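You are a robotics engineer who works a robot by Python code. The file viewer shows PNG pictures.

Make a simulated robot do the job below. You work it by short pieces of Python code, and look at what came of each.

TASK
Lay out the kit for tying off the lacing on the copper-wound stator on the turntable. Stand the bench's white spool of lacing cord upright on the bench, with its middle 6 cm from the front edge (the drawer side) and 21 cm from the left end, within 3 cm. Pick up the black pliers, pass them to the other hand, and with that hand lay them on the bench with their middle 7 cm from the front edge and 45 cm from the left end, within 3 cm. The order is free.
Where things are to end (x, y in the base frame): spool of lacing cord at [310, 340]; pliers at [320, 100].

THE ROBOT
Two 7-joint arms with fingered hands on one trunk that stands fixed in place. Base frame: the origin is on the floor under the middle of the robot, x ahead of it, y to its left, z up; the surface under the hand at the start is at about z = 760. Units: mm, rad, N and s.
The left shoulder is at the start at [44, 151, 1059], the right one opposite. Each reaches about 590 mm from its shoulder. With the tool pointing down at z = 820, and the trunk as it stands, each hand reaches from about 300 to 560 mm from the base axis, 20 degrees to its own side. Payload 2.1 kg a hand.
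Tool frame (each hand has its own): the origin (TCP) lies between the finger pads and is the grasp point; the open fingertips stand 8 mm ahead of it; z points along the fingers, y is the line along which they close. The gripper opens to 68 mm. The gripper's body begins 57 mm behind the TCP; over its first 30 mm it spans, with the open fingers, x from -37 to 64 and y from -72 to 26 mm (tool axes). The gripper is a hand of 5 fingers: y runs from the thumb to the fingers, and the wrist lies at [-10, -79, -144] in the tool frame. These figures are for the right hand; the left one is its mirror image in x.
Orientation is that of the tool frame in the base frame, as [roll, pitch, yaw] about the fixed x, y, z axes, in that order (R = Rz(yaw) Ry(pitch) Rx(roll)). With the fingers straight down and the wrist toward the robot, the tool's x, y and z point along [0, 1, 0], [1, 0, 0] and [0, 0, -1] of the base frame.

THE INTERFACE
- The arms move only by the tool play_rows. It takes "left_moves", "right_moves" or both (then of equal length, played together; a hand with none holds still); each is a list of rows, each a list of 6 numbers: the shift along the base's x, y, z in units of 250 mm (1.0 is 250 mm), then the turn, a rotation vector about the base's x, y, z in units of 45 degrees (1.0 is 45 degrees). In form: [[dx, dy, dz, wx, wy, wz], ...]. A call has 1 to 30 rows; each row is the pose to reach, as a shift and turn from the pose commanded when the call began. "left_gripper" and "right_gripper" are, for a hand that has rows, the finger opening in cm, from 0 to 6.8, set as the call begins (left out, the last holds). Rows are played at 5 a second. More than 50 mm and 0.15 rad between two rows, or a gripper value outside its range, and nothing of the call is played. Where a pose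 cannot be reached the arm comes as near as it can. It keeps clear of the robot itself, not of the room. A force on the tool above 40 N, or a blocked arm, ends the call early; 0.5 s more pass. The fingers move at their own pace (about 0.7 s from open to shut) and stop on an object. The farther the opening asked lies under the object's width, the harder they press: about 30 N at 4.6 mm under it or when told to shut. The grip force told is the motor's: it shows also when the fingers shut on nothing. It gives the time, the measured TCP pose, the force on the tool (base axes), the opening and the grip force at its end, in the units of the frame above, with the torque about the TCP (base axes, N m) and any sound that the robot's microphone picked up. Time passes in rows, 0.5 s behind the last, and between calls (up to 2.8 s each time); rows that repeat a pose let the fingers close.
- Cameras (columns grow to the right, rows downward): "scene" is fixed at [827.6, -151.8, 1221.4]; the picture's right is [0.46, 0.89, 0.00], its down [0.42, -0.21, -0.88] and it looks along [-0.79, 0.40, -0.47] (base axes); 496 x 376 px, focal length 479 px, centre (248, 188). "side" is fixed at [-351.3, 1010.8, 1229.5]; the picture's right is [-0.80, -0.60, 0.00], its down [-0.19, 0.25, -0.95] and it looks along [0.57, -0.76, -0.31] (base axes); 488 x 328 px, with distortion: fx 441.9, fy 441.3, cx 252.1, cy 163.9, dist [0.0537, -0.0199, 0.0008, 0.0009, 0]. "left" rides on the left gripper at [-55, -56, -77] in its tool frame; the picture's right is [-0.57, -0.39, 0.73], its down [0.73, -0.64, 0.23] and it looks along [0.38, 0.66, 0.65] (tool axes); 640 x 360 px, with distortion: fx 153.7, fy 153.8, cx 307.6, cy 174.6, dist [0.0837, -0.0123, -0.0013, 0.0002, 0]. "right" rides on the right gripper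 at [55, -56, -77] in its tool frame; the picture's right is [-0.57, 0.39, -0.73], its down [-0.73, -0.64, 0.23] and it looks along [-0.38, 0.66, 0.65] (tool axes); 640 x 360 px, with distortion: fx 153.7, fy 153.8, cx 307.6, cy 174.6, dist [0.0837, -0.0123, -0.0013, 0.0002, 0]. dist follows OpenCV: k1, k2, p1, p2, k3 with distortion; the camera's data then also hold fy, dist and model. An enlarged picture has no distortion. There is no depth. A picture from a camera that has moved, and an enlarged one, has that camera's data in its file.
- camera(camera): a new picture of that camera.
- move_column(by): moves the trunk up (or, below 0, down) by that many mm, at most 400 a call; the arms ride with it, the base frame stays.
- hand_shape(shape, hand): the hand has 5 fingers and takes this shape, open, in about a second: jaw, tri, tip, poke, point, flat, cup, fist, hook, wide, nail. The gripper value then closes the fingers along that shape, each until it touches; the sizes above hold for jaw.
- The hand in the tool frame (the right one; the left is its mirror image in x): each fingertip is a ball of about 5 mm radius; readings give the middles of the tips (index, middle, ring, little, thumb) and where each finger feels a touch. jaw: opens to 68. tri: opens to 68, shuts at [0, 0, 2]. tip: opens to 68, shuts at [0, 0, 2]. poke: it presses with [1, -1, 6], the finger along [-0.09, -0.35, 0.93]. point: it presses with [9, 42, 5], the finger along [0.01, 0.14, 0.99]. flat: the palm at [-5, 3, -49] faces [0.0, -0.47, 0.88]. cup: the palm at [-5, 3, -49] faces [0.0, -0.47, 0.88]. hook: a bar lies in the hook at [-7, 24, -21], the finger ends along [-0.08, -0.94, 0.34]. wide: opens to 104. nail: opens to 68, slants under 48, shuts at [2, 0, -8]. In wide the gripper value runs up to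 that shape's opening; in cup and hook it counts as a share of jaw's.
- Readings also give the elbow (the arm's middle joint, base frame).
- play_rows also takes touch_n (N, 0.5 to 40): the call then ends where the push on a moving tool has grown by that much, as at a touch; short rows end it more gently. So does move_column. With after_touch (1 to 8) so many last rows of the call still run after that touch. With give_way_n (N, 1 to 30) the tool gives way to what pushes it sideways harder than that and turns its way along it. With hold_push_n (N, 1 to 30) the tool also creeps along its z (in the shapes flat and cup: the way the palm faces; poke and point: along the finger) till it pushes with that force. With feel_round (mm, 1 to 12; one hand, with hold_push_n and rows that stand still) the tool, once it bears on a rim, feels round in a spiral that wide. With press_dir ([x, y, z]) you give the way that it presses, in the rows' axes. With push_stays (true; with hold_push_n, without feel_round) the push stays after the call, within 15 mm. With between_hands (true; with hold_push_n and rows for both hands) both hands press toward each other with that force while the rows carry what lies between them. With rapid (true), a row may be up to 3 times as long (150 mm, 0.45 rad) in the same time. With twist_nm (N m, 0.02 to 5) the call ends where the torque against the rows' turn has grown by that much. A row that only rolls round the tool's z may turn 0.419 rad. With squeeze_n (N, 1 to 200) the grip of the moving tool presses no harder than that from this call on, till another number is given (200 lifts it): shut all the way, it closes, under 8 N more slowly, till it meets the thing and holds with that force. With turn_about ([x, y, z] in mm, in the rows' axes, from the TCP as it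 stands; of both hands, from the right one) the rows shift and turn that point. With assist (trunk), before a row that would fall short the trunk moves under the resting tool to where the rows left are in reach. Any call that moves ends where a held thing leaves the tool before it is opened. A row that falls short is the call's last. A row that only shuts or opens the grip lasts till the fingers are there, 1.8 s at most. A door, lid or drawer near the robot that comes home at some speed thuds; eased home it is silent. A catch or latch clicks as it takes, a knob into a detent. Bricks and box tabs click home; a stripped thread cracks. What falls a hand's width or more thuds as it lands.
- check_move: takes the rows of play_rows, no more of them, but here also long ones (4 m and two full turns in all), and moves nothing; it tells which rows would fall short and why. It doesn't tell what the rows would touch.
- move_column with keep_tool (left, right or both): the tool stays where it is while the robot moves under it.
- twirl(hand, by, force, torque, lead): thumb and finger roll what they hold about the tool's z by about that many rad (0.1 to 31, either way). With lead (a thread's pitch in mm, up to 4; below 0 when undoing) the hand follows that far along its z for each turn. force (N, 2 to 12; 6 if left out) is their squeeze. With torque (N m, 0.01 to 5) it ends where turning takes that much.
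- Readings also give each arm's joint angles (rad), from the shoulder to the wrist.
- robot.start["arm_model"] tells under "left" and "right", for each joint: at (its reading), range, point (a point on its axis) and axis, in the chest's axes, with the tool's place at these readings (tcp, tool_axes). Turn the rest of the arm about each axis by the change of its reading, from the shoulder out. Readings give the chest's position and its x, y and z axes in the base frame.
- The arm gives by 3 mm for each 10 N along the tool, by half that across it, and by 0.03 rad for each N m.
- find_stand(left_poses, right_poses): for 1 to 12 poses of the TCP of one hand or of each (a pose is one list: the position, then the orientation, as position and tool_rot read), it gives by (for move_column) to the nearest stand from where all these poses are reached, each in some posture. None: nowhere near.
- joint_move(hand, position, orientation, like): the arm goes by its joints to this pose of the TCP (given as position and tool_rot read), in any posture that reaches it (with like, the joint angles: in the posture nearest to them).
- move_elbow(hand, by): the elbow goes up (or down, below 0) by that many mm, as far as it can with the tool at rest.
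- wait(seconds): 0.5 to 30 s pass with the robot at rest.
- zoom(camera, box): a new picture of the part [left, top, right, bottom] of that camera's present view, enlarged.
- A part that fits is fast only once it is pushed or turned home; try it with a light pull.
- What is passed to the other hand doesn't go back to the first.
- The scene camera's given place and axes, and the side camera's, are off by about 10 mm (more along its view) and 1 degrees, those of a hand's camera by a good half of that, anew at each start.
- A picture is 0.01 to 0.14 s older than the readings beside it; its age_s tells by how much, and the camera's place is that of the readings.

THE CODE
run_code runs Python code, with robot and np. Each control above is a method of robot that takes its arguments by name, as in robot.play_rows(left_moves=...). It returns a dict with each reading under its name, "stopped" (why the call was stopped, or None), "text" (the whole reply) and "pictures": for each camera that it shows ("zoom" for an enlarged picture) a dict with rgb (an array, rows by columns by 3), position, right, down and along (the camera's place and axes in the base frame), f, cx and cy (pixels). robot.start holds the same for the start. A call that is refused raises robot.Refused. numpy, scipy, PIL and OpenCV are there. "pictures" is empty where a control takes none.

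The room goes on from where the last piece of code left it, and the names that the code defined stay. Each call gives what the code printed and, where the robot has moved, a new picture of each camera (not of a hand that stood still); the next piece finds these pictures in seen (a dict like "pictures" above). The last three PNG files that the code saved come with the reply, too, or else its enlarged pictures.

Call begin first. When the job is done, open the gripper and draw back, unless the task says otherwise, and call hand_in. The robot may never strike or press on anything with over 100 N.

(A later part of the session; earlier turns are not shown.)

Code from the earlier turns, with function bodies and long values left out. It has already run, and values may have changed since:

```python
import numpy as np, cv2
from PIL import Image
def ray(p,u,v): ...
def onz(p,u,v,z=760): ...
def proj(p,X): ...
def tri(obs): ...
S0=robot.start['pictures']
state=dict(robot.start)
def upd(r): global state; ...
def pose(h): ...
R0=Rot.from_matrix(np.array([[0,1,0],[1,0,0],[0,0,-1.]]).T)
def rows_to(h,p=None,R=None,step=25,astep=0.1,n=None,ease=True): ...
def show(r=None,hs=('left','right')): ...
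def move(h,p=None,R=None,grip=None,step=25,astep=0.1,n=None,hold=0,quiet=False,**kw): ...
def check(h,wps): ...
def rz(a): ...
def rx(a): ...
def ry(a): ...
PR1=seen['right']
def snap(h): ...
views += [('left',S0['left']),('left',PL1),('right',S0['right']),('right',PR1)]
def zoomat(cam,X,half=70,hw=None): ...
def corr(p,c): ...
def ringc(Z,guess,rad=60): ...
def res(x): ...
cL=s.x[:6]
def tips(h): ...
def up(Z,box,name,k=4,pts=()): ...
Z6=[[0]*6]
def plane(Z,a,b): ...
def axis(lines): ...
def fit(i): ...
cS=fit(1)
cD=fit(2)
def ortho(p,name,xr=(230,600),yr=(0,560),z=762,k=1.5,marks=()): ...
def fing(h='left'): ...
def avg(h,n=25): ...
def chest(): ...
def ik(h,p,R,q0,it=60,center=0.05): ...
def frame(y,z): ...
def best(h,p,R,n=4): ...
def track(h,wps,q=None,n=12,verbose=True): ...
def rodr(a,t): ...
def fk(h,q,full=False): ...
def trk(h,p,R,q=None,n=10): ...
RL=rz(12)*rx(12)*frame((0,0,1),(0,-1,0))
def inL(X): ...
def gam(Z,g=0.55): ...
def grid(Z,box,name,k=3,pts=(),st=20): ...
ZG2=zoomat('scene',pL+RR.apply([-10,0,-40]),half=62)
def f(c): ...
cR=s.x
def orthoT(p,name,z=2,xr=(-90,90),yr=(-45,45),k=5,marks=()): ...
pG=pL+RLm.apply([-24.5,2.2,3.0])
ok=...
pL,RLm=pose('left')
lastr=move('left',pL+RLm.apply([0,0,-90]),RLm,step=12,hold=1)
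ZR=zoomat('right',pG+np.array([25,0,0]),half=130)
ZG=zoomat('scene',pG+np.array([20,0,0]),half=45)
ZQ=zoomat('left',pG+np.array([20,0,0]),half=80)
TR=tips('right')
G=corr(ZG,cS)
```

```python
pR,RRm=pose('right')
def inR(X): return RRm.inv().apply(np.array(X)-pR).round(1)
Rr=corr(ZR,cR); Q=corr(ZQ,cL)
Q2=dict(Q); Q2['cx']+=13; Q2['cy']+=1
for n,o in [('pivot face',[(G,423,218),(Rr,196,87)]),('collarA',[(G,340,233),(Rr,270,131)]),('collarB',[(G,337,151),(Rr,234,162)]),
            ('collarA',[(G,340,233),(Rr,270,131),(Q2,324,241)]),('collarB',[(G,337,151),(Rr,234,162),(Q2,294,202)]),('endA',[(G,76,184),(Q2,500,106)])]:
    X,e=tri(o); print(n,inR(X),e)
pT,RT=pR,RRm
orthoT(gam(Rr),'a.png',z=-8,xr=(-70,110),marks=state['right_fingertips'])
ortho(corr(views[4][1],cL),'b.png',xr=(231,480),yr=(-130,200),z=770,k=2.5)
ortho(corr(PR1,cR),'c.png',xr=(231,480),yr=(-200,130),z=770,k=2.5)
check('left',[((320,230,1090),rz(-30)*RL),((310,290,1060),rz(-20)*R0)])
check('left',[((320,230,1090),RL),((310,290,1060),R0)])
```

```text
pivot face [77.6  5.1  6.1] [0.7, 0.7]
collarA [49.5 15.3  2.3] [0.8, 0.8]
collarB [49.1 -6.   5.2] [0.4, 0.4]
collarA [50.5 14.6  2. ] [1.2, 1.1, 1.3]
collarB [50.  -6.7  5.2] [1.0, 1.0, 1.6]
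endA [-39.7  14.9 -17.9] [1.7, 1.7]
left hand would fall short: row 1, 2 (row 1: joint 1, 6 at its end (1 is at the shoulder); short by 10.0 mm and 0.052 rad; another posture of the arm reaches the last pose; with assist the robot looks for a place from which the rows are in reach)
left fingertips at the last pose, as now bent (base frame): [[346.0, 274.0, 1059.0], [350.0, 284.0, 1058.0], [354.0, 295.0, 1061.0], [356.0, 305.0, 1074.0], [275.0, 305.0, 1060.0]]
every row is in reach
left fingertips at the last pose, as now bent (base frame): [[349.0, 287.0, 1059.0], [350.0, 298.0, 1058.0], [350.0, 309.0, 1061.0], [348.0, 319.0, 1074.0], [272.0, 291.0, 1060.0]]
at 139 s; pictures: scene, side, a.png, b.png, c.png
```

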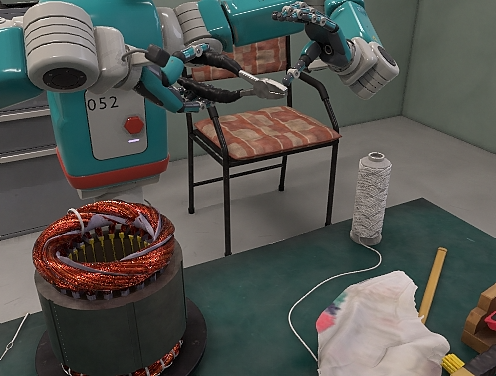

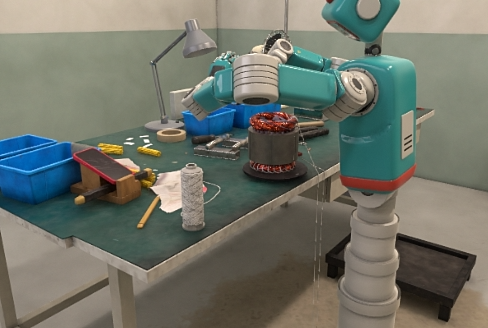

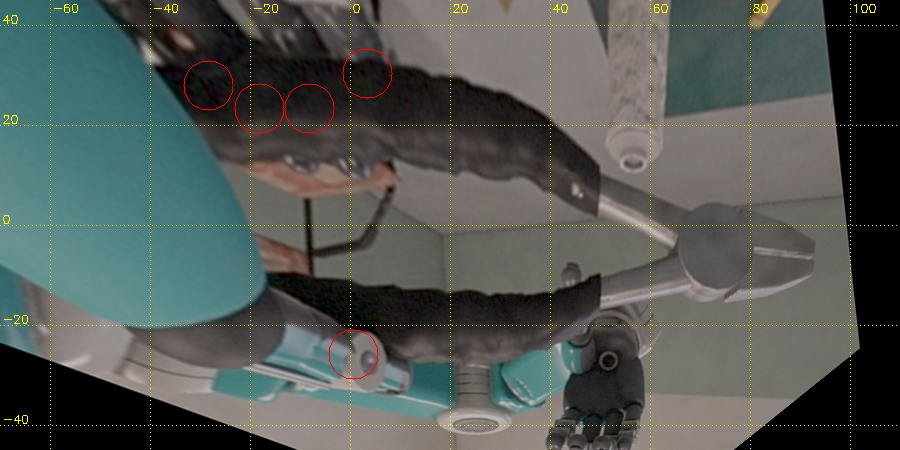

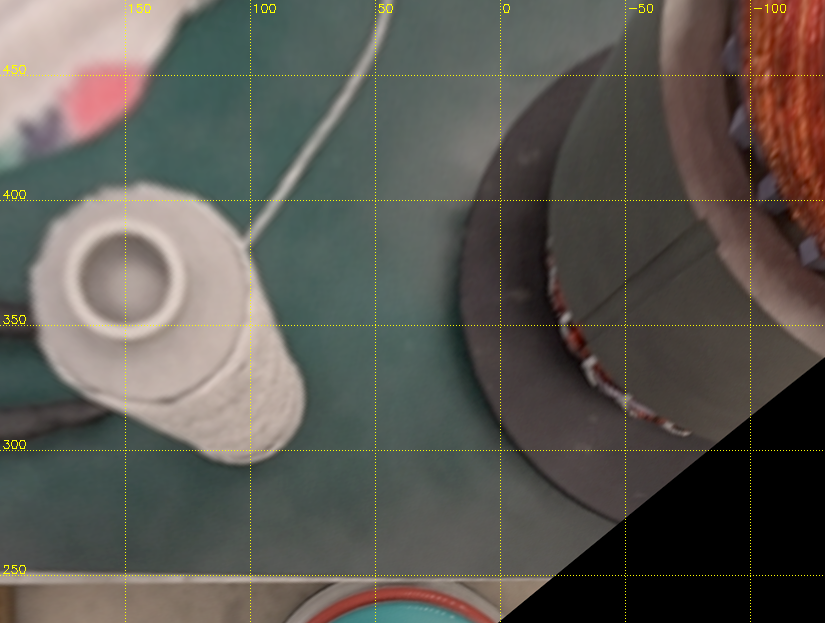

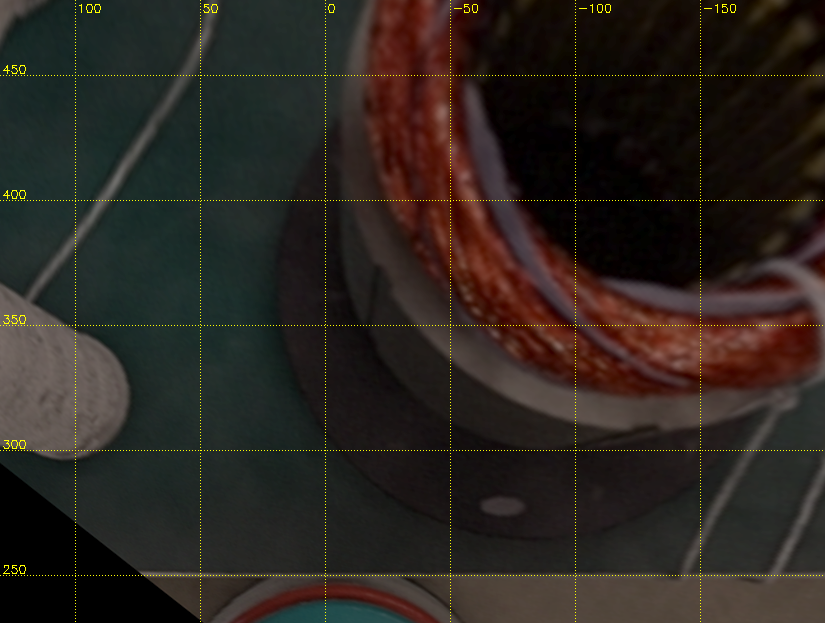

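```python
lastr=move('left',(320,230,1090),RL,step=20)
lastr=move('left',(310,300,1070),R0,step=20,astep=0.09)
show(None,('right',)); fing('right')
# tool pitched so that the pliers' nose is raised by 6 deg
def Rplace(yaw,pitch=6): return rz(yaw)*rx(pitch)*R0
print('tool x',Rplace(0).apply([1,0,0]))
def clear(pts):
    out=[]
    for a,b in ((pts[1],pts[3]),(pts[3],pts[5])):
        P=a+(b-a)*np.linspace(0,1,30)[:,None]
        dr=np.maximum(np.hypot(P[:,0]-367,P[:,1]+85)-80,0); dz=np.maximum(P[:,2]-932,0)
        out.append(round(np.hypot(dr,dz).min()))
    return out
c0=list(state['chest position'])
for dz in (0,40,80):
    state['chest position']=[c0[0],c0[1],c0[2]+dz]
    for yaw in (0,-15):
        Rp_=Rplace(yaw); pP=np.array([320,102,0])-Rp_.apply([32,3.5,0]); pP[2]=768
        a=trk('right',pP+[0,0,240],Rp_); 
        if a is None: print(dz,yaw,'fail1'); continue
        b=trk('right',pP,Rp_,a[0])
        if b is None: print(dz,yaw,'fail2'); continue
        print(dz,yaw,pP.round(),b[0].round(2),round(b[1],2),'elbow',b[3][3].round(),'clear',clear(b[3]))
state['chest position']=c0
Rp_=Rplace(-10); pP=np.array([320,102,0])-Rp_.apply([32,3.5,0]); pP[2]=768
check('right',[(pP+[15,0,260],Rp_),(pP+[0,0,130],Rp_),(pP,Rp_)])
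```

```text
left [321.8, 232.4, 1090.8] [1.777, 0.0, 0.208] F [-0.8, 0.1, 0.1] T [-0.03, 0.01, 0.02] w 64.3 g 0.1 elbow [100.7, 356.8, 1101.2] q [-0.545, 1.82, 0.332, 1.487, 0.717, 1.522, 1.199]
left [309.0, 299.8, 1071.4] [-3.139, 0.0, 1.562] F [0.5, -0.1, -0.6] T [0.03, 0.02, -0.01] w 64.3 g 0.1 elbow [23.2, 279.0, 1243.6] q [0.335, 2.562, -0.333, 1.902, -0.552, 0.698, 3.004]
right [327.1, 58.4, 1078.5] [-1.347, 0.035, 0.29] F [0.1, 0.6, -0.1] T [-0.01, 0.03, 0.0] w 34.3 g 26.1 elbow [240.9, -247.0, 1059.4] q [1.618, 0.567, -1.211, 1.621, -0.75, 1.108, -0.867]
right tips [[3.4, 30.3, 1.7], [-8.4, 23.5, 2.0], [-18.8, 22.6, -0.3], [-28.6, 28.7, -8.3], [-1.3, -24.9, 1.3]] touch [[3.8, 30.1, -5.6], [-6.6, 28.9, -7.1], [-17.9, 25.2, -6.5], [-28.7, 23.2, -17.5], [-0.4, -25.5, -1.8]]
tool x [0.         0.9945219  0.10452846]
0 0 [316.  70. 768.] [ 1.53 -0.02 -2.14  1.7  -2.51  1.22 -0.97] 0.35 elbow [ 257. -125. 1018.] clear [94, 58]
0 -15 [308.  72. 768.] [ 1.57 -0.16 -2.19  1.64 -2.35  1.34 -0.71] 0.24 elbow [ 252.  -96. 1025.] clear [100, 74]
40 0 [316.  70. 768.] [ 1.38 -0.04 -2.18  1.54 -2.62  1.16 -0.98] 0.24 elbow [ 247. -121. 1026.] clear [105, 65]
40 -15 [308.  72. 768.] [ 1.4  -0.17 -2.22  1.48 -2.47  1.3  -0.75] 0.23 elbow [ 242.  -95. 1030.] clear [108, 80]
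80 0 [316.  70. 768.] [ 1.23 -0.07 -2.19  1.33 -2.72  1.07 -1.  ] 0.14 elbow [ 231. -114. 1036.] clear [119, 73]
80 -15 [308.  72. 768.] [ 1.22 -0.19 -2.23  1.27 -2.58  1.22 -0.79] 0.21 elbow [ 225.  -90. 1036.] clear [121, 90]
every row is in reach
right fingertips at the last pose, as now bent (base frame): [[341.0, 68.0, 766.0], [333.0, 59.0, 765.0], [330.0, 48.0, 766.0], [334.0, 36.0, 773.0], [286.0, 74.0, 766.0]]
at 147 s; pictures: scene, left, side
```

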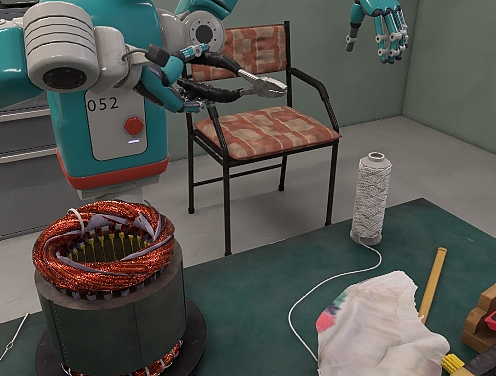

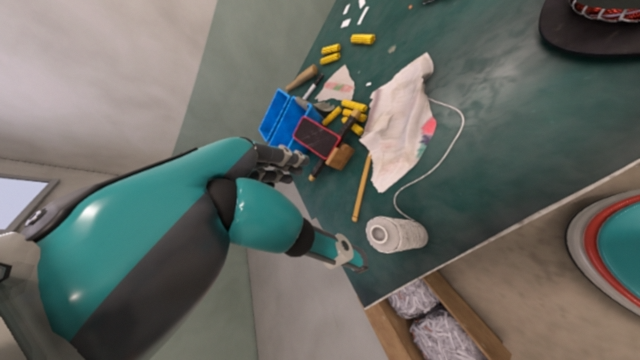

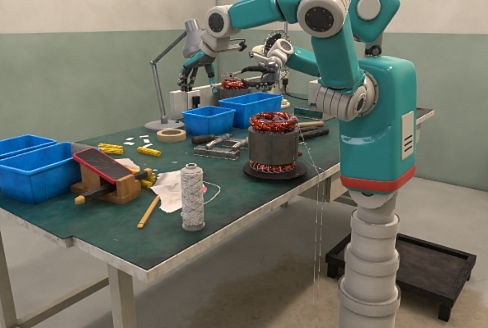

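```python
lastr=upd(robot.move_column(by=40)); show(lastr); print(state['chest position'],state['chest axes'])
Rp_=Rplace(-15); pP=np.array([320,102,0])-Rp_.apply([32,3.5,0]); pP[2]=768
check('right',[(pP+[15,0,260],Rp_),(pP+[0,0,130],Rp_),(pP,Rp_)])
lastr=move('right',pP+[15,0,260],Rp_,n=28,hold=1); fing('right')
print(clear(fk('right',state['right_joint angles'],True)[2]))
pR,RRm=pose('right')
ZR=zoomat('right',pR+RRm.apply([30,0,0]),half=130)
ZG=zoomat('scene',pR+RRm.apply([30,0,0]),half=50)
ZH=zoomat('side',pR+RRm.apply([30,0,0]),half=35)
Image.fromarray(gam(ZR)['rgb']).save('a.png');Image.fromarray(gam(ZG,0.7)['rgb']).save('b.png');Image.fromarray(gam(ZH,0.8)['rgb']).save('c.png')
```

```text
left [310.6, 299.9, 1111.2] [-3.14, 0.001, 1.569] F [-0.3, 0.0, 0.2] T [0.01, 0.0, -0.04] w 64.3 g 0.0 elbow [24.1, 277.2, 1283.2] q [0.295, 2.56, -0.321, 1.892, -0.555, 0.689, 3.018]
right [327.7, 57.2, 1118.3] [-1.346, 0.035, 0.29] F [0.4, -0.5, -1.7] T [-0.01, 0.04, 0.01] w 34.3 g 25.9 elbow [240.9, -233.0, 1072.0] q [1.438, 0.483, -0.969, 1.592, -0.946, 1.246, -0.763]
[23.9, 1.1, 1105.0] [[0.9959, -0.0001, -0.0901], [0.0, 1.0, -0.001], [0.0901, 0.001, 0.9959]]
every row is in reach
right fingertips at the last pose, as now bent (base frame): [[337.0, 68.0, 766.0], [329.0, 59.0, 765.0], [325.0, 48.0, 766.0], [328.0, 36.0, 773.0], [283.0, 78.0, 766.0]]
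right [322.3, 73.0, 1028.1] [-3.141, -0.106, 1.306] F [-0.8, -1.0, -1.1] T [-0.03, -0.03, 0.0] w 34.4 g 26.6 elbow [245.1, -134.1, 1175.9] q [1.991, 0.045, -1.576, 1.803, -1.873, 1.696, -1.115]
right tips [[4.2, 30.2, 2.2], [-7.1, 22.8, 2.2], [-18.0, 23.9, 0.4], [-28.1, 30.1, -9.2], [-0.6, -24.5, 2.1]] touch [[5.5, 31.4, -6.3], [-5.7, 28.7, -6.8], None, [-27.7, 21.8, -19.7], [1.1, -25.8, -2.1]]
[247, 246]
at 155 s; pictures: scene, right, left, side, a.png, b.png, c.png
```

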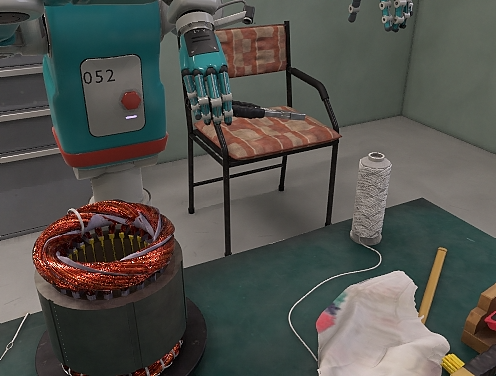

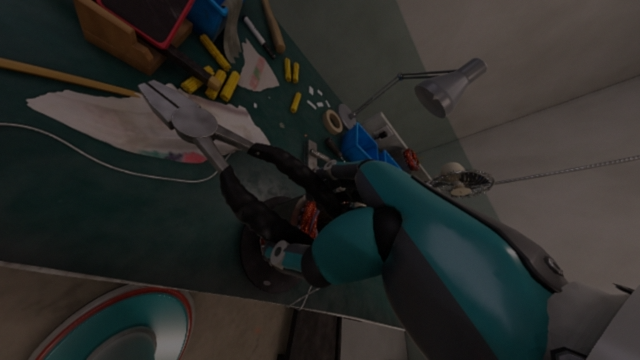

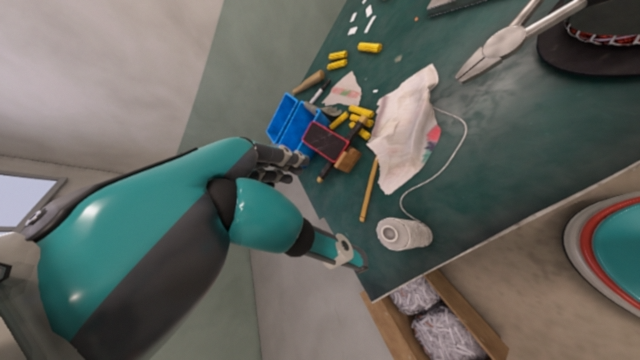

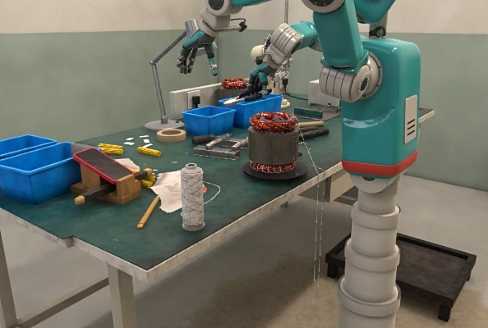

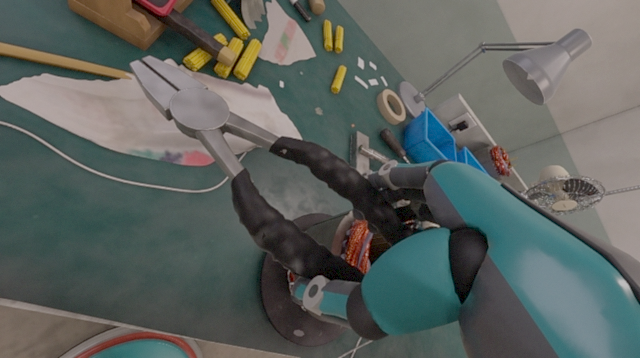

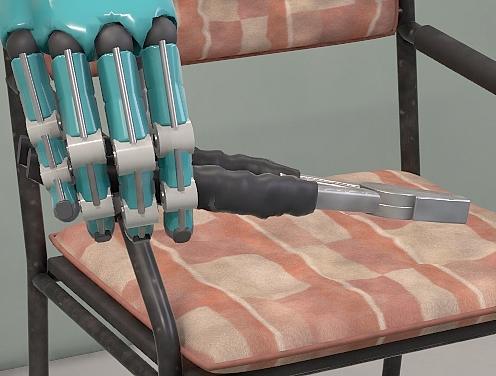

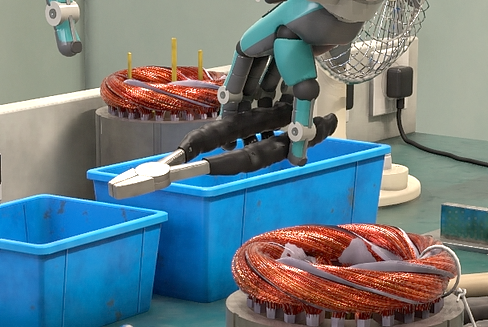

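```python
lastr=move('right',pP+[0,0,130],Rp_,step=14); fing('right')
cl=clear(fk('right',state['right_joint angles'],True)[2]); print(cl)
if cl[0]>140 and cl[1]>110:
    lastr=move('right',pP+[0,0,55],Rp_,step=10,hold=1,touch_n=6); fing('right')
    print(clear(fk('right',state['right_joint angles'],True)[2]))
pR,RRm=pose('right')
ZR=zoomat('right',pR+RRm.apply([30,0,0]),half=130)
ZG=zoomat('scene',pR+RRm.apply([30,0,0]),half=50)
ZH=zoomat('side',pR+RRm.apply([30,0,0]),half=35)
Image.fromarray(gam(ZR)['rgb']).save('a.png');Image.fromarray(gam(ZG,0.7)['rgb']).save('b.png');Image.fromarray(gam(ZH,0.8)['rgb']).save('c.png')
```

```text
right [308.5, 70.4, 897.8] [-3.141, -0.104, 1.316] F [-0.3, 0.1, -1.5] T [-0.01, 0.03, 0.04] w 34.2 g 25.9 elbow [254.9, -123.0, 1108.3] q [1.712, -0.014, -1.901, 1.876, -2.206, 1.555, -0.857]
right tips [[4.2, 30.2, 2.2], [-6.9, 22.9, 2.7], [-18.7, 25.3, 0.1], [-28.1, 30.1, -9.2], [-1.2, -24.8, 1.5]] touch [[5.2, 31.1, -6.0], [-5.5, 29.1, -8.5], None, [-27.6, 22.6, -19.9], [0.2, -24.9, -1.8]]
[180, 153]
right [309.2, 74.9, 822.0] [3.141, -0.105, 1.307] F [-0.7, 0.5, -1.2] T [-0.03, -0.01, -0.02] w 33.9 g 25.4 elbow [245.7, -124.1, 1036.3] q [1.36, -0.023, -1.929, 1.688, -2.529, 1.55, -0.923]
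right tips [[4.2, 30.2, 2.2], [-6.9, 23.5, 2.9], [-18.5, 21.8, -0.4], [-28.1, 30.1, -9.2], [-0.7, -25.2, 1.9]] touch [[5.6, 31.0, -7.2], [-6.3, 29.1, -7.4], [-17.3, 26.1, -11.0], [-28.4, 21.8, -19.5], [0.8, -25.2, -2.1]]
[111, 93]
at 161 s; pictures: scene, right, side, a.png, b.png, c.png
```

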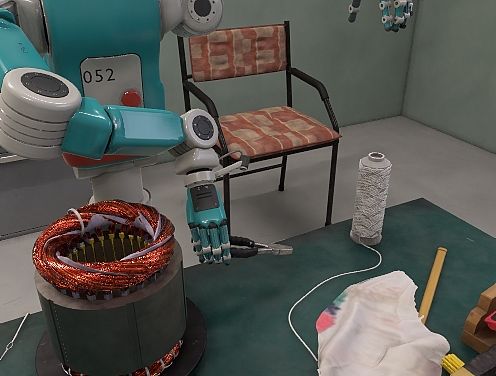

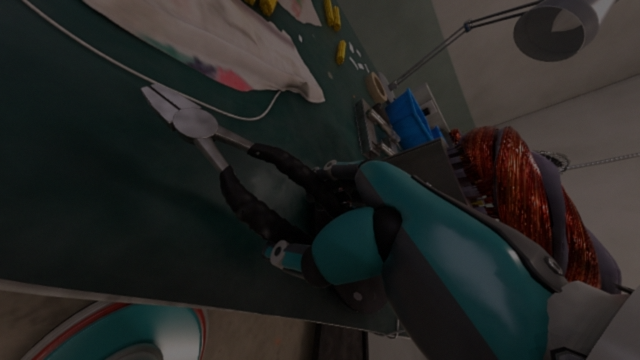

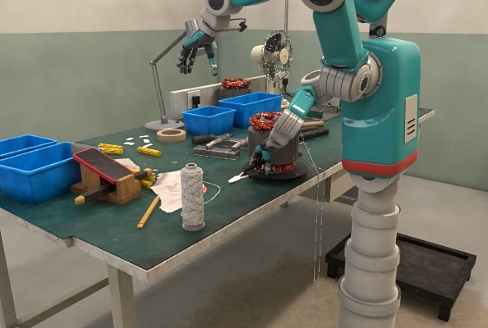

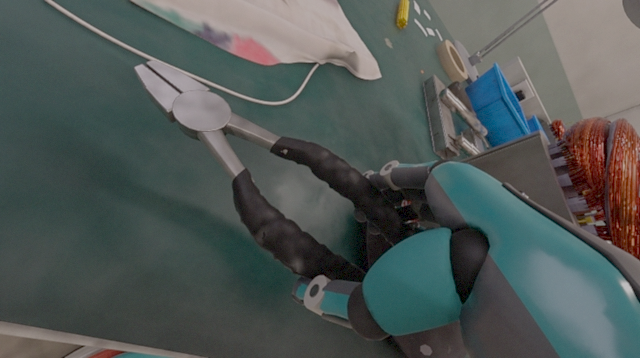

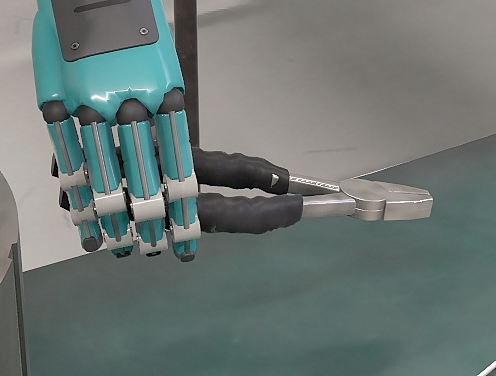

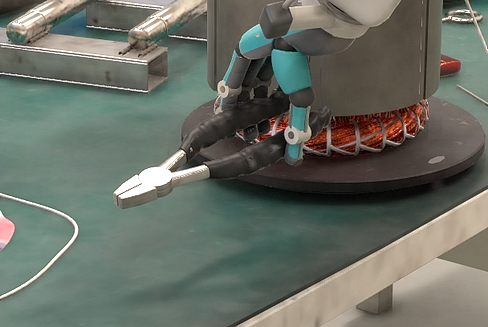

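```python
lastr=upd(robot.move_elbow(hand='right',by=45)); show(lastr,('right',)); print(clear(fk('right',state['right_joint angles'],True)[2]))
lastr=move('right',pP+[0,0,28],Rp_,step=6,hold=1,touch_n=4); fing('right')
print(clear(fk('right',state['right_joint angles'],True)[2]))
pR,RRm=pose('right')
ZR=zoomat('right',pR+RRm.apply([30,0,0]),half=130)
ZG=zoomat('scene',pR+RRm.apply([30,0,0]),half=50)
ZH=zoomat('side',pR+RRm.apply([30,0,0]),half=35)
Image.fromarray(gam(ZR)['rgb']).save('a.png');Image.fromarray(gam(ZG,0.7)['rgb']).save('b.png');Image.fromarray(gam(ZH,0.8)['rgb']).save('c.png')
```

```text
right [309.2, 75.1, 821.9] [3.141, -0.105, 1.305] F [0.3, 0.8, -2.0] T [-0.07, -0.02, 0.02] w 34.0 g 26.1 elbow [251.7, -103.1, 1067.4] q [1.545, -0.117, -2.122, 1.682, -2.363, 1.401, -0.749]
[143, 109]
right [307.2, 69.5, 797.3] [3.141, -0.105, 1.307] F [-0.7, -0.9, -2.1] T [-0.06, 0.02, 0.01] w 34.0 g 25.9 elbow [244.5, -110.3, 1035.7] q [1.382, -0.075, -2.075, 1.614, -2.506, 1.433, -0.822]
right tips [[4.2, 30.2, 2.2], [-6.9, 23.5, 2.9], [-18.6, 21.5, 0.0], [-27.5, 28.5, -9.3], [-0.7, -25.2, 1.9]] touch [[3.9, 31.4, -7.9], [-5.9, 28.8, -7.6], [-18.7, 26.0, -10.7], [-27.7, 21.0, -21.4], [1.1, -25.1, -2.3]]
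[113, 87]
at 163 s; pictures: scene, right, side, a.png, b.png, c.png
```

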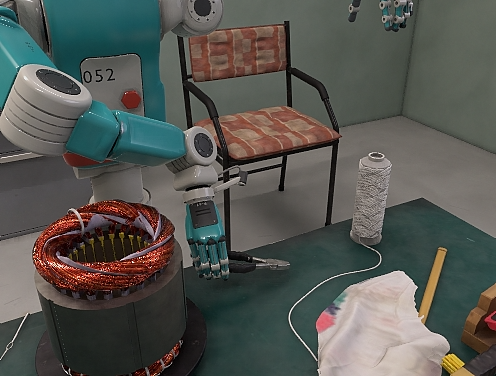

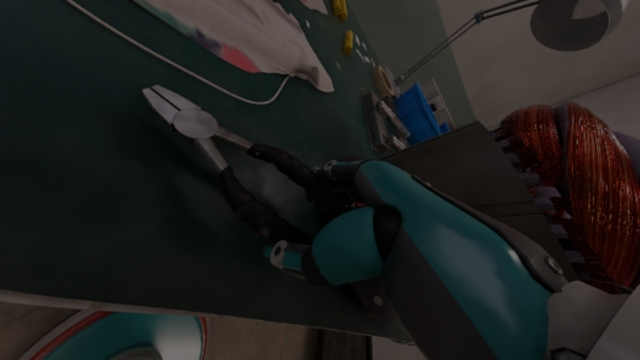

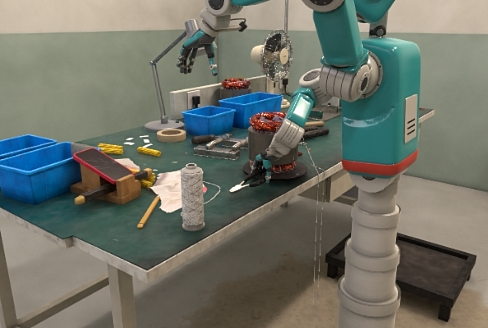

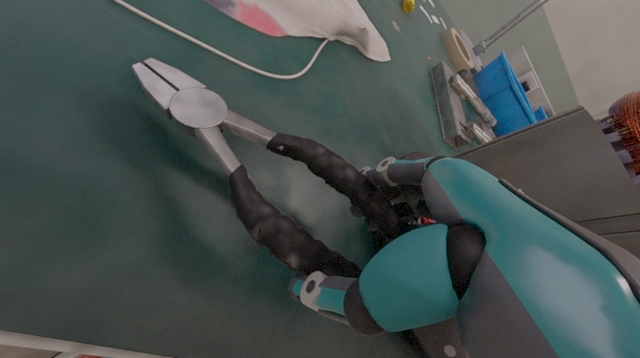

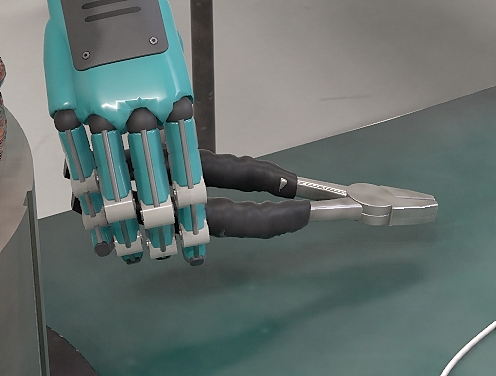

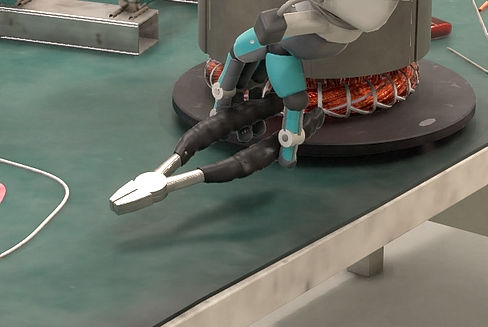

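```python
lastr=upd(robot.move_elbow(hand='right',by=30)); show(lastr,('right',)); print(clear(fk('right',state['right_joint angles'],True)[2]))
lastr=move('right',pP+[0,0,-4],Rp_,n=14,touch_n=3); fing('right')
print(clear(fk('right',state['right_joint angles'],True)[2])); print(tips('right').round(1))
pR,RRm=pose('right')
ZR=zoomat('right',pR+RRm.apply([30,0,0]),half=130)
ZG=zoomat('scene',pR+RRm.apply([30,0,0]),half=45)
ZH=zoomat('side',pR+RRm.apply([30,0,0]),half=28)
Image.fromarray(gam(ZR)['rgb']).save('a.png');Image.fromarray(gam(ZG,0.7)['rgb']).save('b.png');Image.fromarray(gam(ZH,0.8)['rgb']).save('c.png')
```

```text
right [307.2, 69.5, 797.3] [3.141, -0.105, 1.307] F [0.4, 1.6, -2.3] T [-0.02, 0.05, 0.01] w 34.0 g 26.3 elbow [249.0, -95.4, 1061.7] q [1.541, -0.173, -2.239, 1.623, -2.361, 1.311, -0.672]
[136, 98]
STOPPED stopped in row 13 (right hand): the force on the tool changed by as much as was asked; the commanded pose now lies on the row's line, as far along as the tool got
right [308.2, 72.5, 769.2] [3.14, -0.108, 1.311] F [-0.9, 1.2, -0.8] T [0.03, -0.01, -0.02] w 33.7 g 26.5 elbow [229.9, -116.4, 1003.1] q [1.215, -0.059, -2.012, 1.489, -2.653, 1.414, -0.918]
right tips [[4.4, 28.5, 1.9], [-6.9, 23.5, 2.9], [-18.5, 23.0, 0.2], [-27.5, 28.5, -9.3], [-0.7, -25.2, 1.9]] touch [[5.3, 30.9, -7.8], [-6.3, 29.0, -8.6], [-16.6, 25.0, -7.4], [-27.6, 21.2, -18.0], [1.1, -24.4, -2.5]]
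[93, 75]
[[336.9  69.6 767.8]
 [329.2  60.1 765.6]
 [325.7  48.8 767. ]
 [328.4  37.8 775.5]
 [283.7  78.5 767.2]]
at 167 s; pictures: scene, right, side, a.png, b.png, c.png
```

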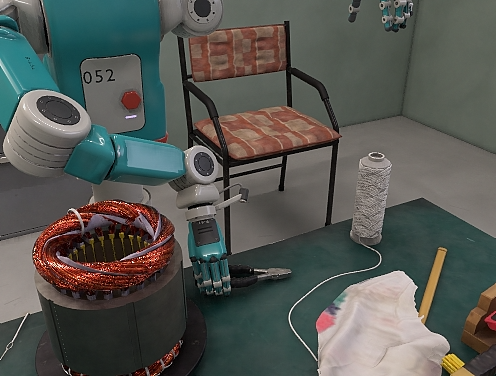

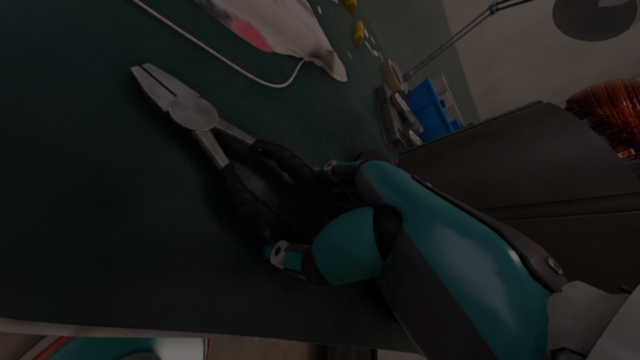

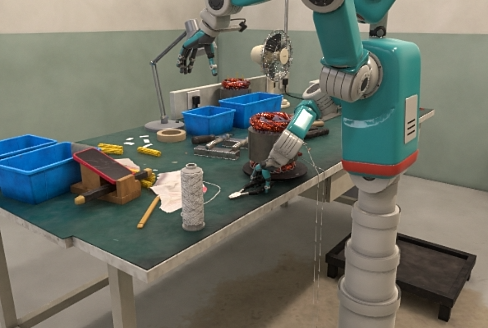

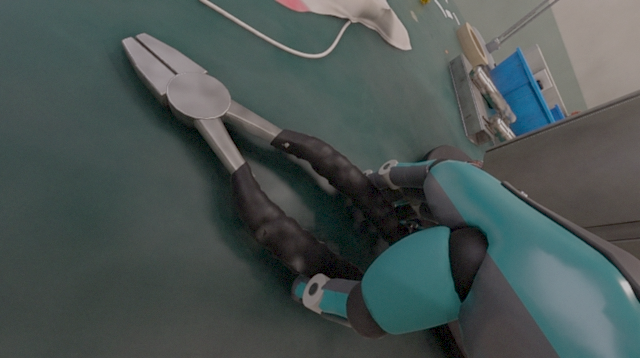

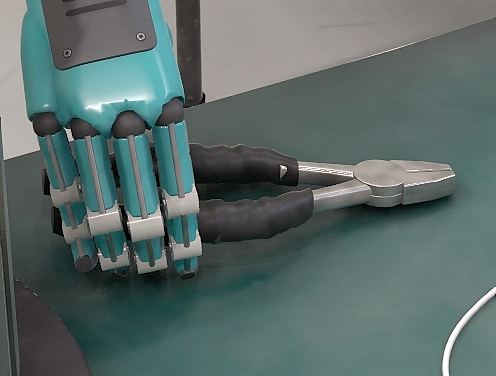

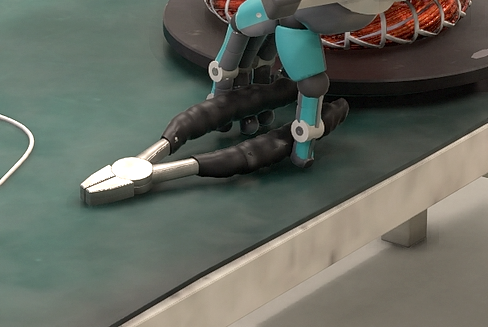

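```python
for sq in (6,2):
    lastr=upd(robot.play_rows(right_moves=Z6*5,right_gripper=0,squeeze_n=sq)); print(sq,state['right_width'],state['right_grasp_force']); fing('right')
for g in (5.0,5.6,6.2,6.8):
    if g*10>state['right_width']+1:
        lastr=upd(robot.play_rows(right_moves=Z6*3,right_gripper=g)); print(g,state['right_width'],state['right_grasp_force'],lastr.get('stopped')); fing('right')
print(lastr['text'])
ZR=zoomat('right',pR+RRm.apply([30,0,0]),half=130)
ZG=zoomat('scene',pR+RRm.apply([30,0,0]),half=45)
ZH=zoomat('side',pR+RRm.apply([30,0,0]),half=28)
Image.fromarray(gam(ZR)['rgb']).save('a.png');Image.fromarray(gam(ZG,0.7)['rgb']).save('b.png');Image.fromarray(gam(ZH,0.8)['rgb']).save('c.png')
```

```text
6 47.8 6.4
right tips [[4.6, 30.8, 3.2], [-7.5, 25.9, 3.3], [-18.2, 23.8, 0.1], [-27.5, 28.5, -9.3], [-0.2, -28.3, 2.3]] touch [[4.7, 30.0, -6.8], [-10.3, 25.4, 7.8], [-17.0, 24.4, -6.9], None, [0.3, -27.8, -1.9]]
2 48.4 2.2
right tips [[4.1, 29.6, 2.7], [-6.9, 28.3, 1.9], [-18.2, 23.8, 0.1], [-28.3, 28.2, -8.0], [0.1, -30.0, 2.7]] touch [[5.4, 29.9, -6.9], None, None, None, [0.6, -26.5, -2.3]]
5.0 50.1 0.1 None
right tips [[3.6, 33.0, 2.0], [-6.6, 29.7, 1.2], [-17.0, 26.3, 1.0], [-27.9, 28.8, -9.1], [-0.2, -31.9, 2.3]] touch [[4.5, 28.6, -2.7], None, [-16.9, 22.9, -3.6], None, [0.7, -28.0, -0.3]]
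5.6 54.7 0.0 None
right tips [[4.2, 33.3, 3.3], [-7.5, 32.9, 2.0], [-17.6, 31.9, 0.0], [-28.0, 31.4, -9.0], [1.2, -34.9, 2.2]] touch None
6.2 60.2 0.0 None
right tips [[3.4, 36.3, 3.3], [-6.4, 36.0, 2.4], [-18.5, 36.2, 0.8], [-28.4, 33.9, -10.7], [0.0, -35.6, 1.7]] touch None
6.8 60.4 0.1 None
right tips [[4.0, 39.2, 2.2], [-7.0, 37.9, 3.1], [-17.4, 39.0, 0.2], [-27.9, 38.5, -13.1], [0.0, -39.2, 1.2]] touch None
clock: 178.8
left_position: [308.7, 299.8, 1110.6]
left_tool_rot: [-3.14, 0.001, 1.569]
left_wrist_force: [0.5, -0.1, -0.4]
left_mean force: [0.05, -0.04, 0.04]
left_wrist_torque: [0.03, 0.06, 0.02]
left_width: 64.3
left_grasp_force: 0.0
left_shape: jaw
left_fingertips: [[-3.8, 38.5, 1.8], [6.6, 39.9, 2.9], [18.0, 39.1, -0.2], [28.6, 38.2, -12.9], [0.2, -38.8, 1.2]]
left_joint angles: [0.291, 2.564, -0.319, 1.894, -0.555, 0.686, 3.021]
left_elbow: [26.8, 275.6, 1285.6]
right_position: [307.9, 72.0, 769.6]
right_tool_rot: [3.14, -0.105, 1.311]
right_wrist_force: [0.2, -0.5, 0.2]
right_mean force: [0.1, 0.11, -0.09]
right_wrist_torque: [0.03, 0.0, 0.03]
right_width: 60.4
right_grasp_force: 0.1
right_shape: jaw
right_fingertips: [[4.0, 39.2, 2.2], [-7.0, 37.9, 3.1], [-17.4, 39.0, 0.2], [-27.9, 38.5, -13.1], [0.0, -39.2, 1.2]]
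right_joint angles: [1.216, -0.058, -2.012, 1.494, -2.651, 1.417, -0.916]
right_elbow: [231.7, -114.7, 1002.5]
right joints allow a turn about the tool's z of: [1.047, -0.698]
trunk travel left (down, up): [-345.0, 559.0]
chest position: [22.5, 2.0, 1106.2]
chest axes: [[0.996, -0.0002, -0.0892], [0.0, 1.0, -0.0019], [0.0892, 0.0019, 0.996]]
at 179 s; pictures: scene, right, side, a.png, b.png, c.png
```

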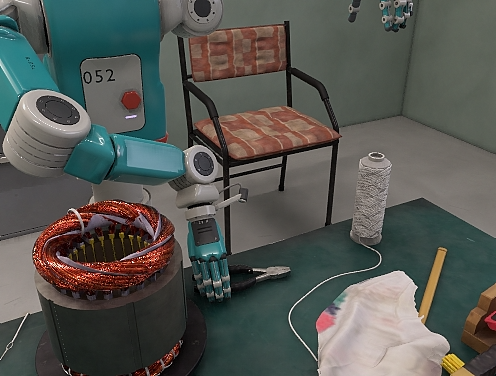

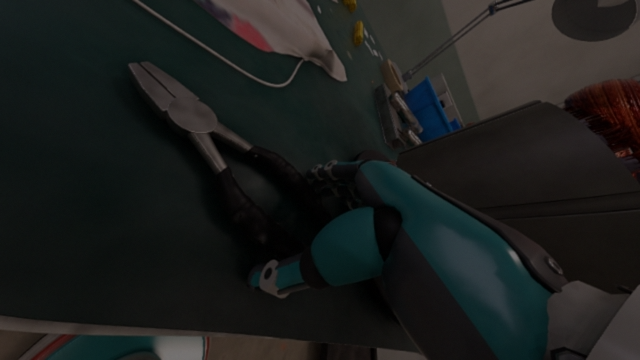

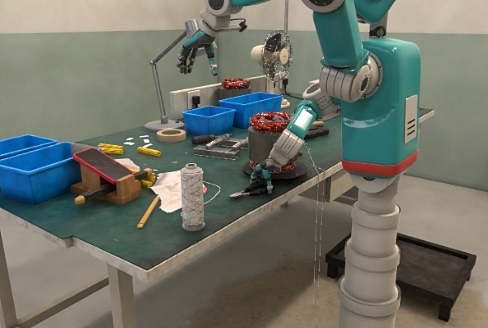

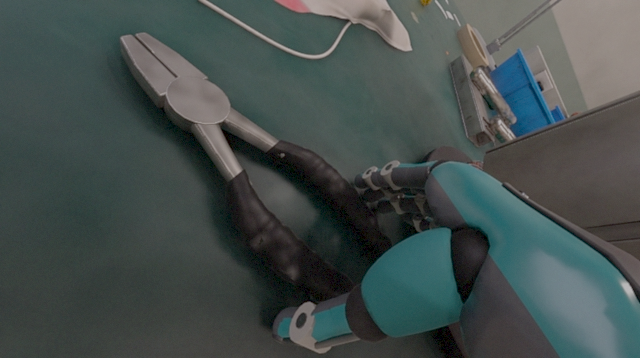

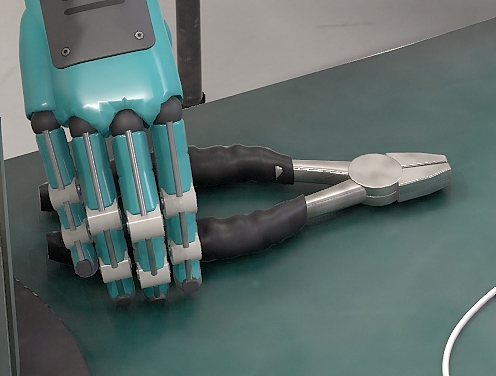

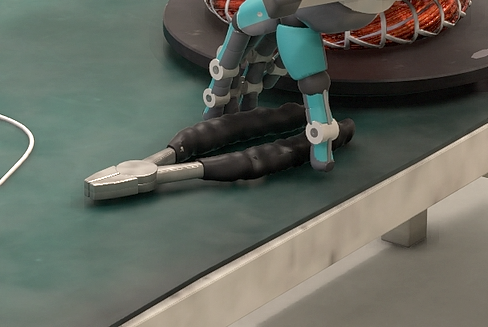

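```python
lastr=move('right',pP+[0,0,40],Rp_,step=7); print(clear(fk('right',state['right_joint angles'],True)[2]))
lastr=move('right',pP+[0,0,160],Rp_,step=15); print(clear(fk('right',state['right_joint angles'],True)[2]))
ZR1=zoomat('right',(320,100,765),half=110)
lastr=move('right',(320,60,1060),R0,step=18)
lastr=move('right',(320,-170,1080),R0,step=22,hold=1)
ZG=zoomat('scene',(320,220,800),half=75)
ZH=zoomat('side',(320,220,800),half=55)
Image.fromarray(gam(ZR1)['rgb']).save('a.png');Image.fromarray(ZG['rgb']).resize((992,752),Image.BICUBIC).save('b.png');Image.fromarray(ZH['rgb']).resize((976,656),Image.BICUBIC).save('c.png')
```

```text
right [309.3, 72.5, 807.5] [3.14, -0.108, 1.311] F [0.1, 0.2, -0.2] T [-0.02, -0.02, 0.01] w 60.4 g 0.0 elbow [240.3, -124.1, 1017.0] q [1.297, -0.014, -1.92, 1.646, -2.59, 1.532, -0.955]
[102, 84]
right [306.8, 73.1, 926.2] [-3.14, -0.099, 1.309] F [-0.4, -0.1, -0.9] T [-0.01, -0.01, 0.01] w 60.4 g 0.1 elbow [256.9, -130.1, 1083.7] q [1.574, 0.024, -1.665, 1.894, -2.278, 1.777, -1.014]
[158, 154]
right [320.4, 60.0, 1060.6] [-3.136, -0.002, 1.571] F [-0.6, 0.3, 0.2] T [-0.02, 0.01, 0.0] w 60.4 g 0.1 elbow [245.7, -155.1, 1179.7] q [1.993, 0.127, -1.445, 1.815, -1.848, 1.719, -1.491]
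right [322.3, -172.1, 1081.2] [3.138, 0.001, 1.571] F [-0.1, 0.1, -0.3] T [0.01, 0.0, 0.0] w 60.4 g 0.1 elbow [141.2, -341.0, 1145.4] q [1.944, 1.159, -1.285, 2.21, -1.714, 1.618, -2.114]
at 191 s; pictures: scene, right, side, a.png, b.png, c.png
```

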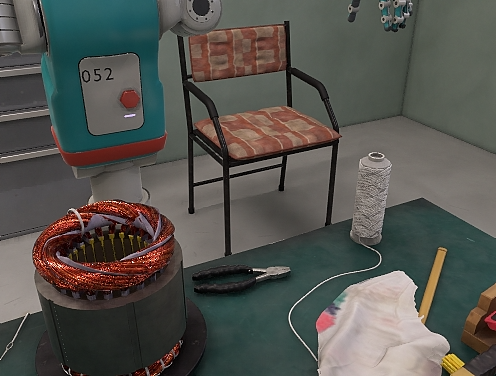

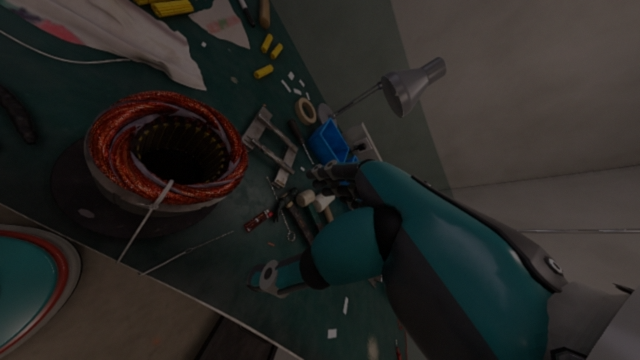

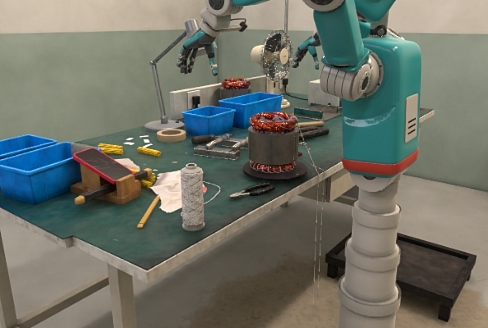

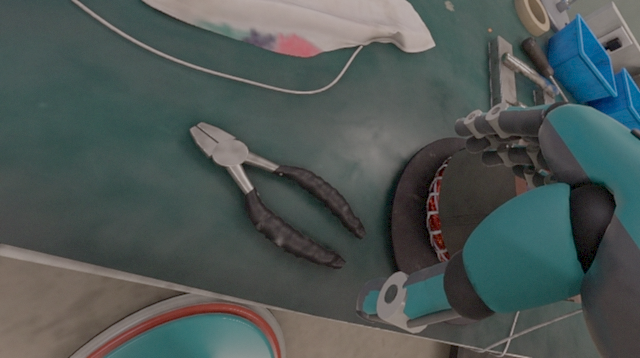

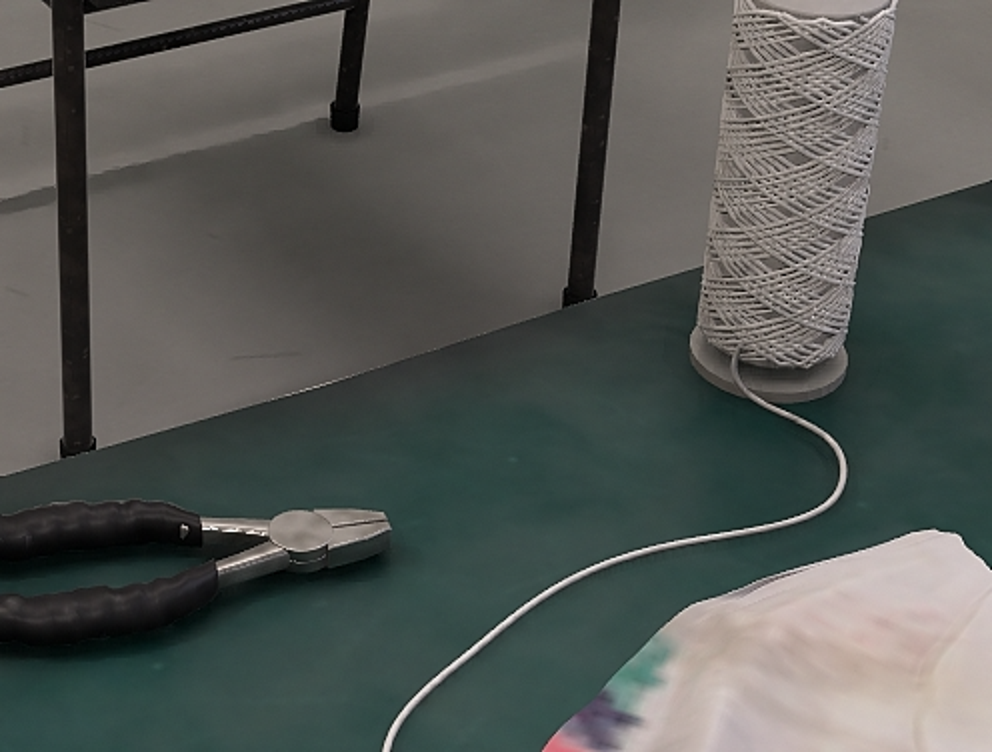

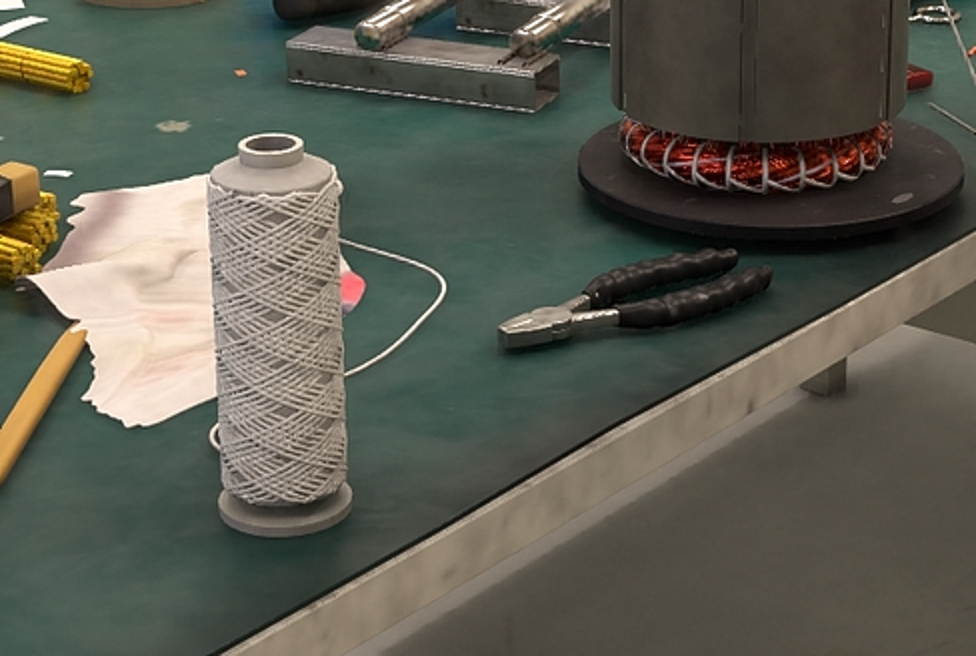

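```python
lastr=upd(robot.wait(seconds=3))
G=corr(ZG,cS);H=corr(ZH,cD);Rr=corr(ZR1,cR)
print('spool base',tri([(G,384.5,178),(H,143,252)]),'top',onz(H,135.5,72,910).round(1))
tip=onz(Rr,195,125,772); eA=onz(Rr,362,234,767); eB=onz(Rr,343,263,767)
print('pliers (right cam) tip',tip.round(),'ends',eA.round(),eB.round(),'middle',((tip+(eA+eB)/2)/2).round())
tip=onz(H,251,168,767); eA=onz(H,367,128,767); eB=onz(H,384,137,767)
print('pliers (side cam) tip',tip.round(),'ends',eA.round(),eB.round(),'middle',((tip+(eA+eB)/2)/2).round())
for cam,nm in (('scene','a.png'),('side','b.png')):
    now=robot.camera(camera=cam)['pictures'][cam]['rgb']; old=S0[cam]['rgb']
    d=np.clip(np.abs(cv2.GaussianBlur(now,(3,3),0).astype(int)-cv2.GaussianBlur(old,(3,3),0))*4,0,255).astype(np.uint8)
    Image.fromarray(np.hstack([old,now,d])).save(nm)
show(lastr)
```

```text
spool base (array([307.1, 343.6, 763. ]), [0.1, 0.1]) top [309.9 339.5 910. ]
pliers (right cam) tip [335. 173. 772.] ends [310.  32. 767.] [285.  38. 767.] middle [317. 104. 770.]
pliers (side cam) tip [338. 172. 767.] ends [309.  30. 767.] [283.  40. 767.] middle [317. 103. 767.]
left [308.8, 298.1, 1111.1] [-3.14, -0.001, 1.569] F [0.1, 0.8, 0.1] T [0.0, -0.01, -0.01] w 64.3 g 0.1 elbow [27.2, 277.5, 1284.3] q [0.286, 2.559, -0.323, 1.895, -0.559, 0.679, 3.019]
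right [322.2, -172.3, 1081.7] [3.138, 0.001, 1.571] F [0.6, 0.5, 0.5] T [0.0, 0.01, -0.02] w 60.4 g 0.1 elbow [142.1, -341.7, 1143.6] q [1.946, 1.159, -1.283, 2.21, -1.712, 1.618, -2.115]
at 196 s; pictures: scene, side, a.png, b.png
```

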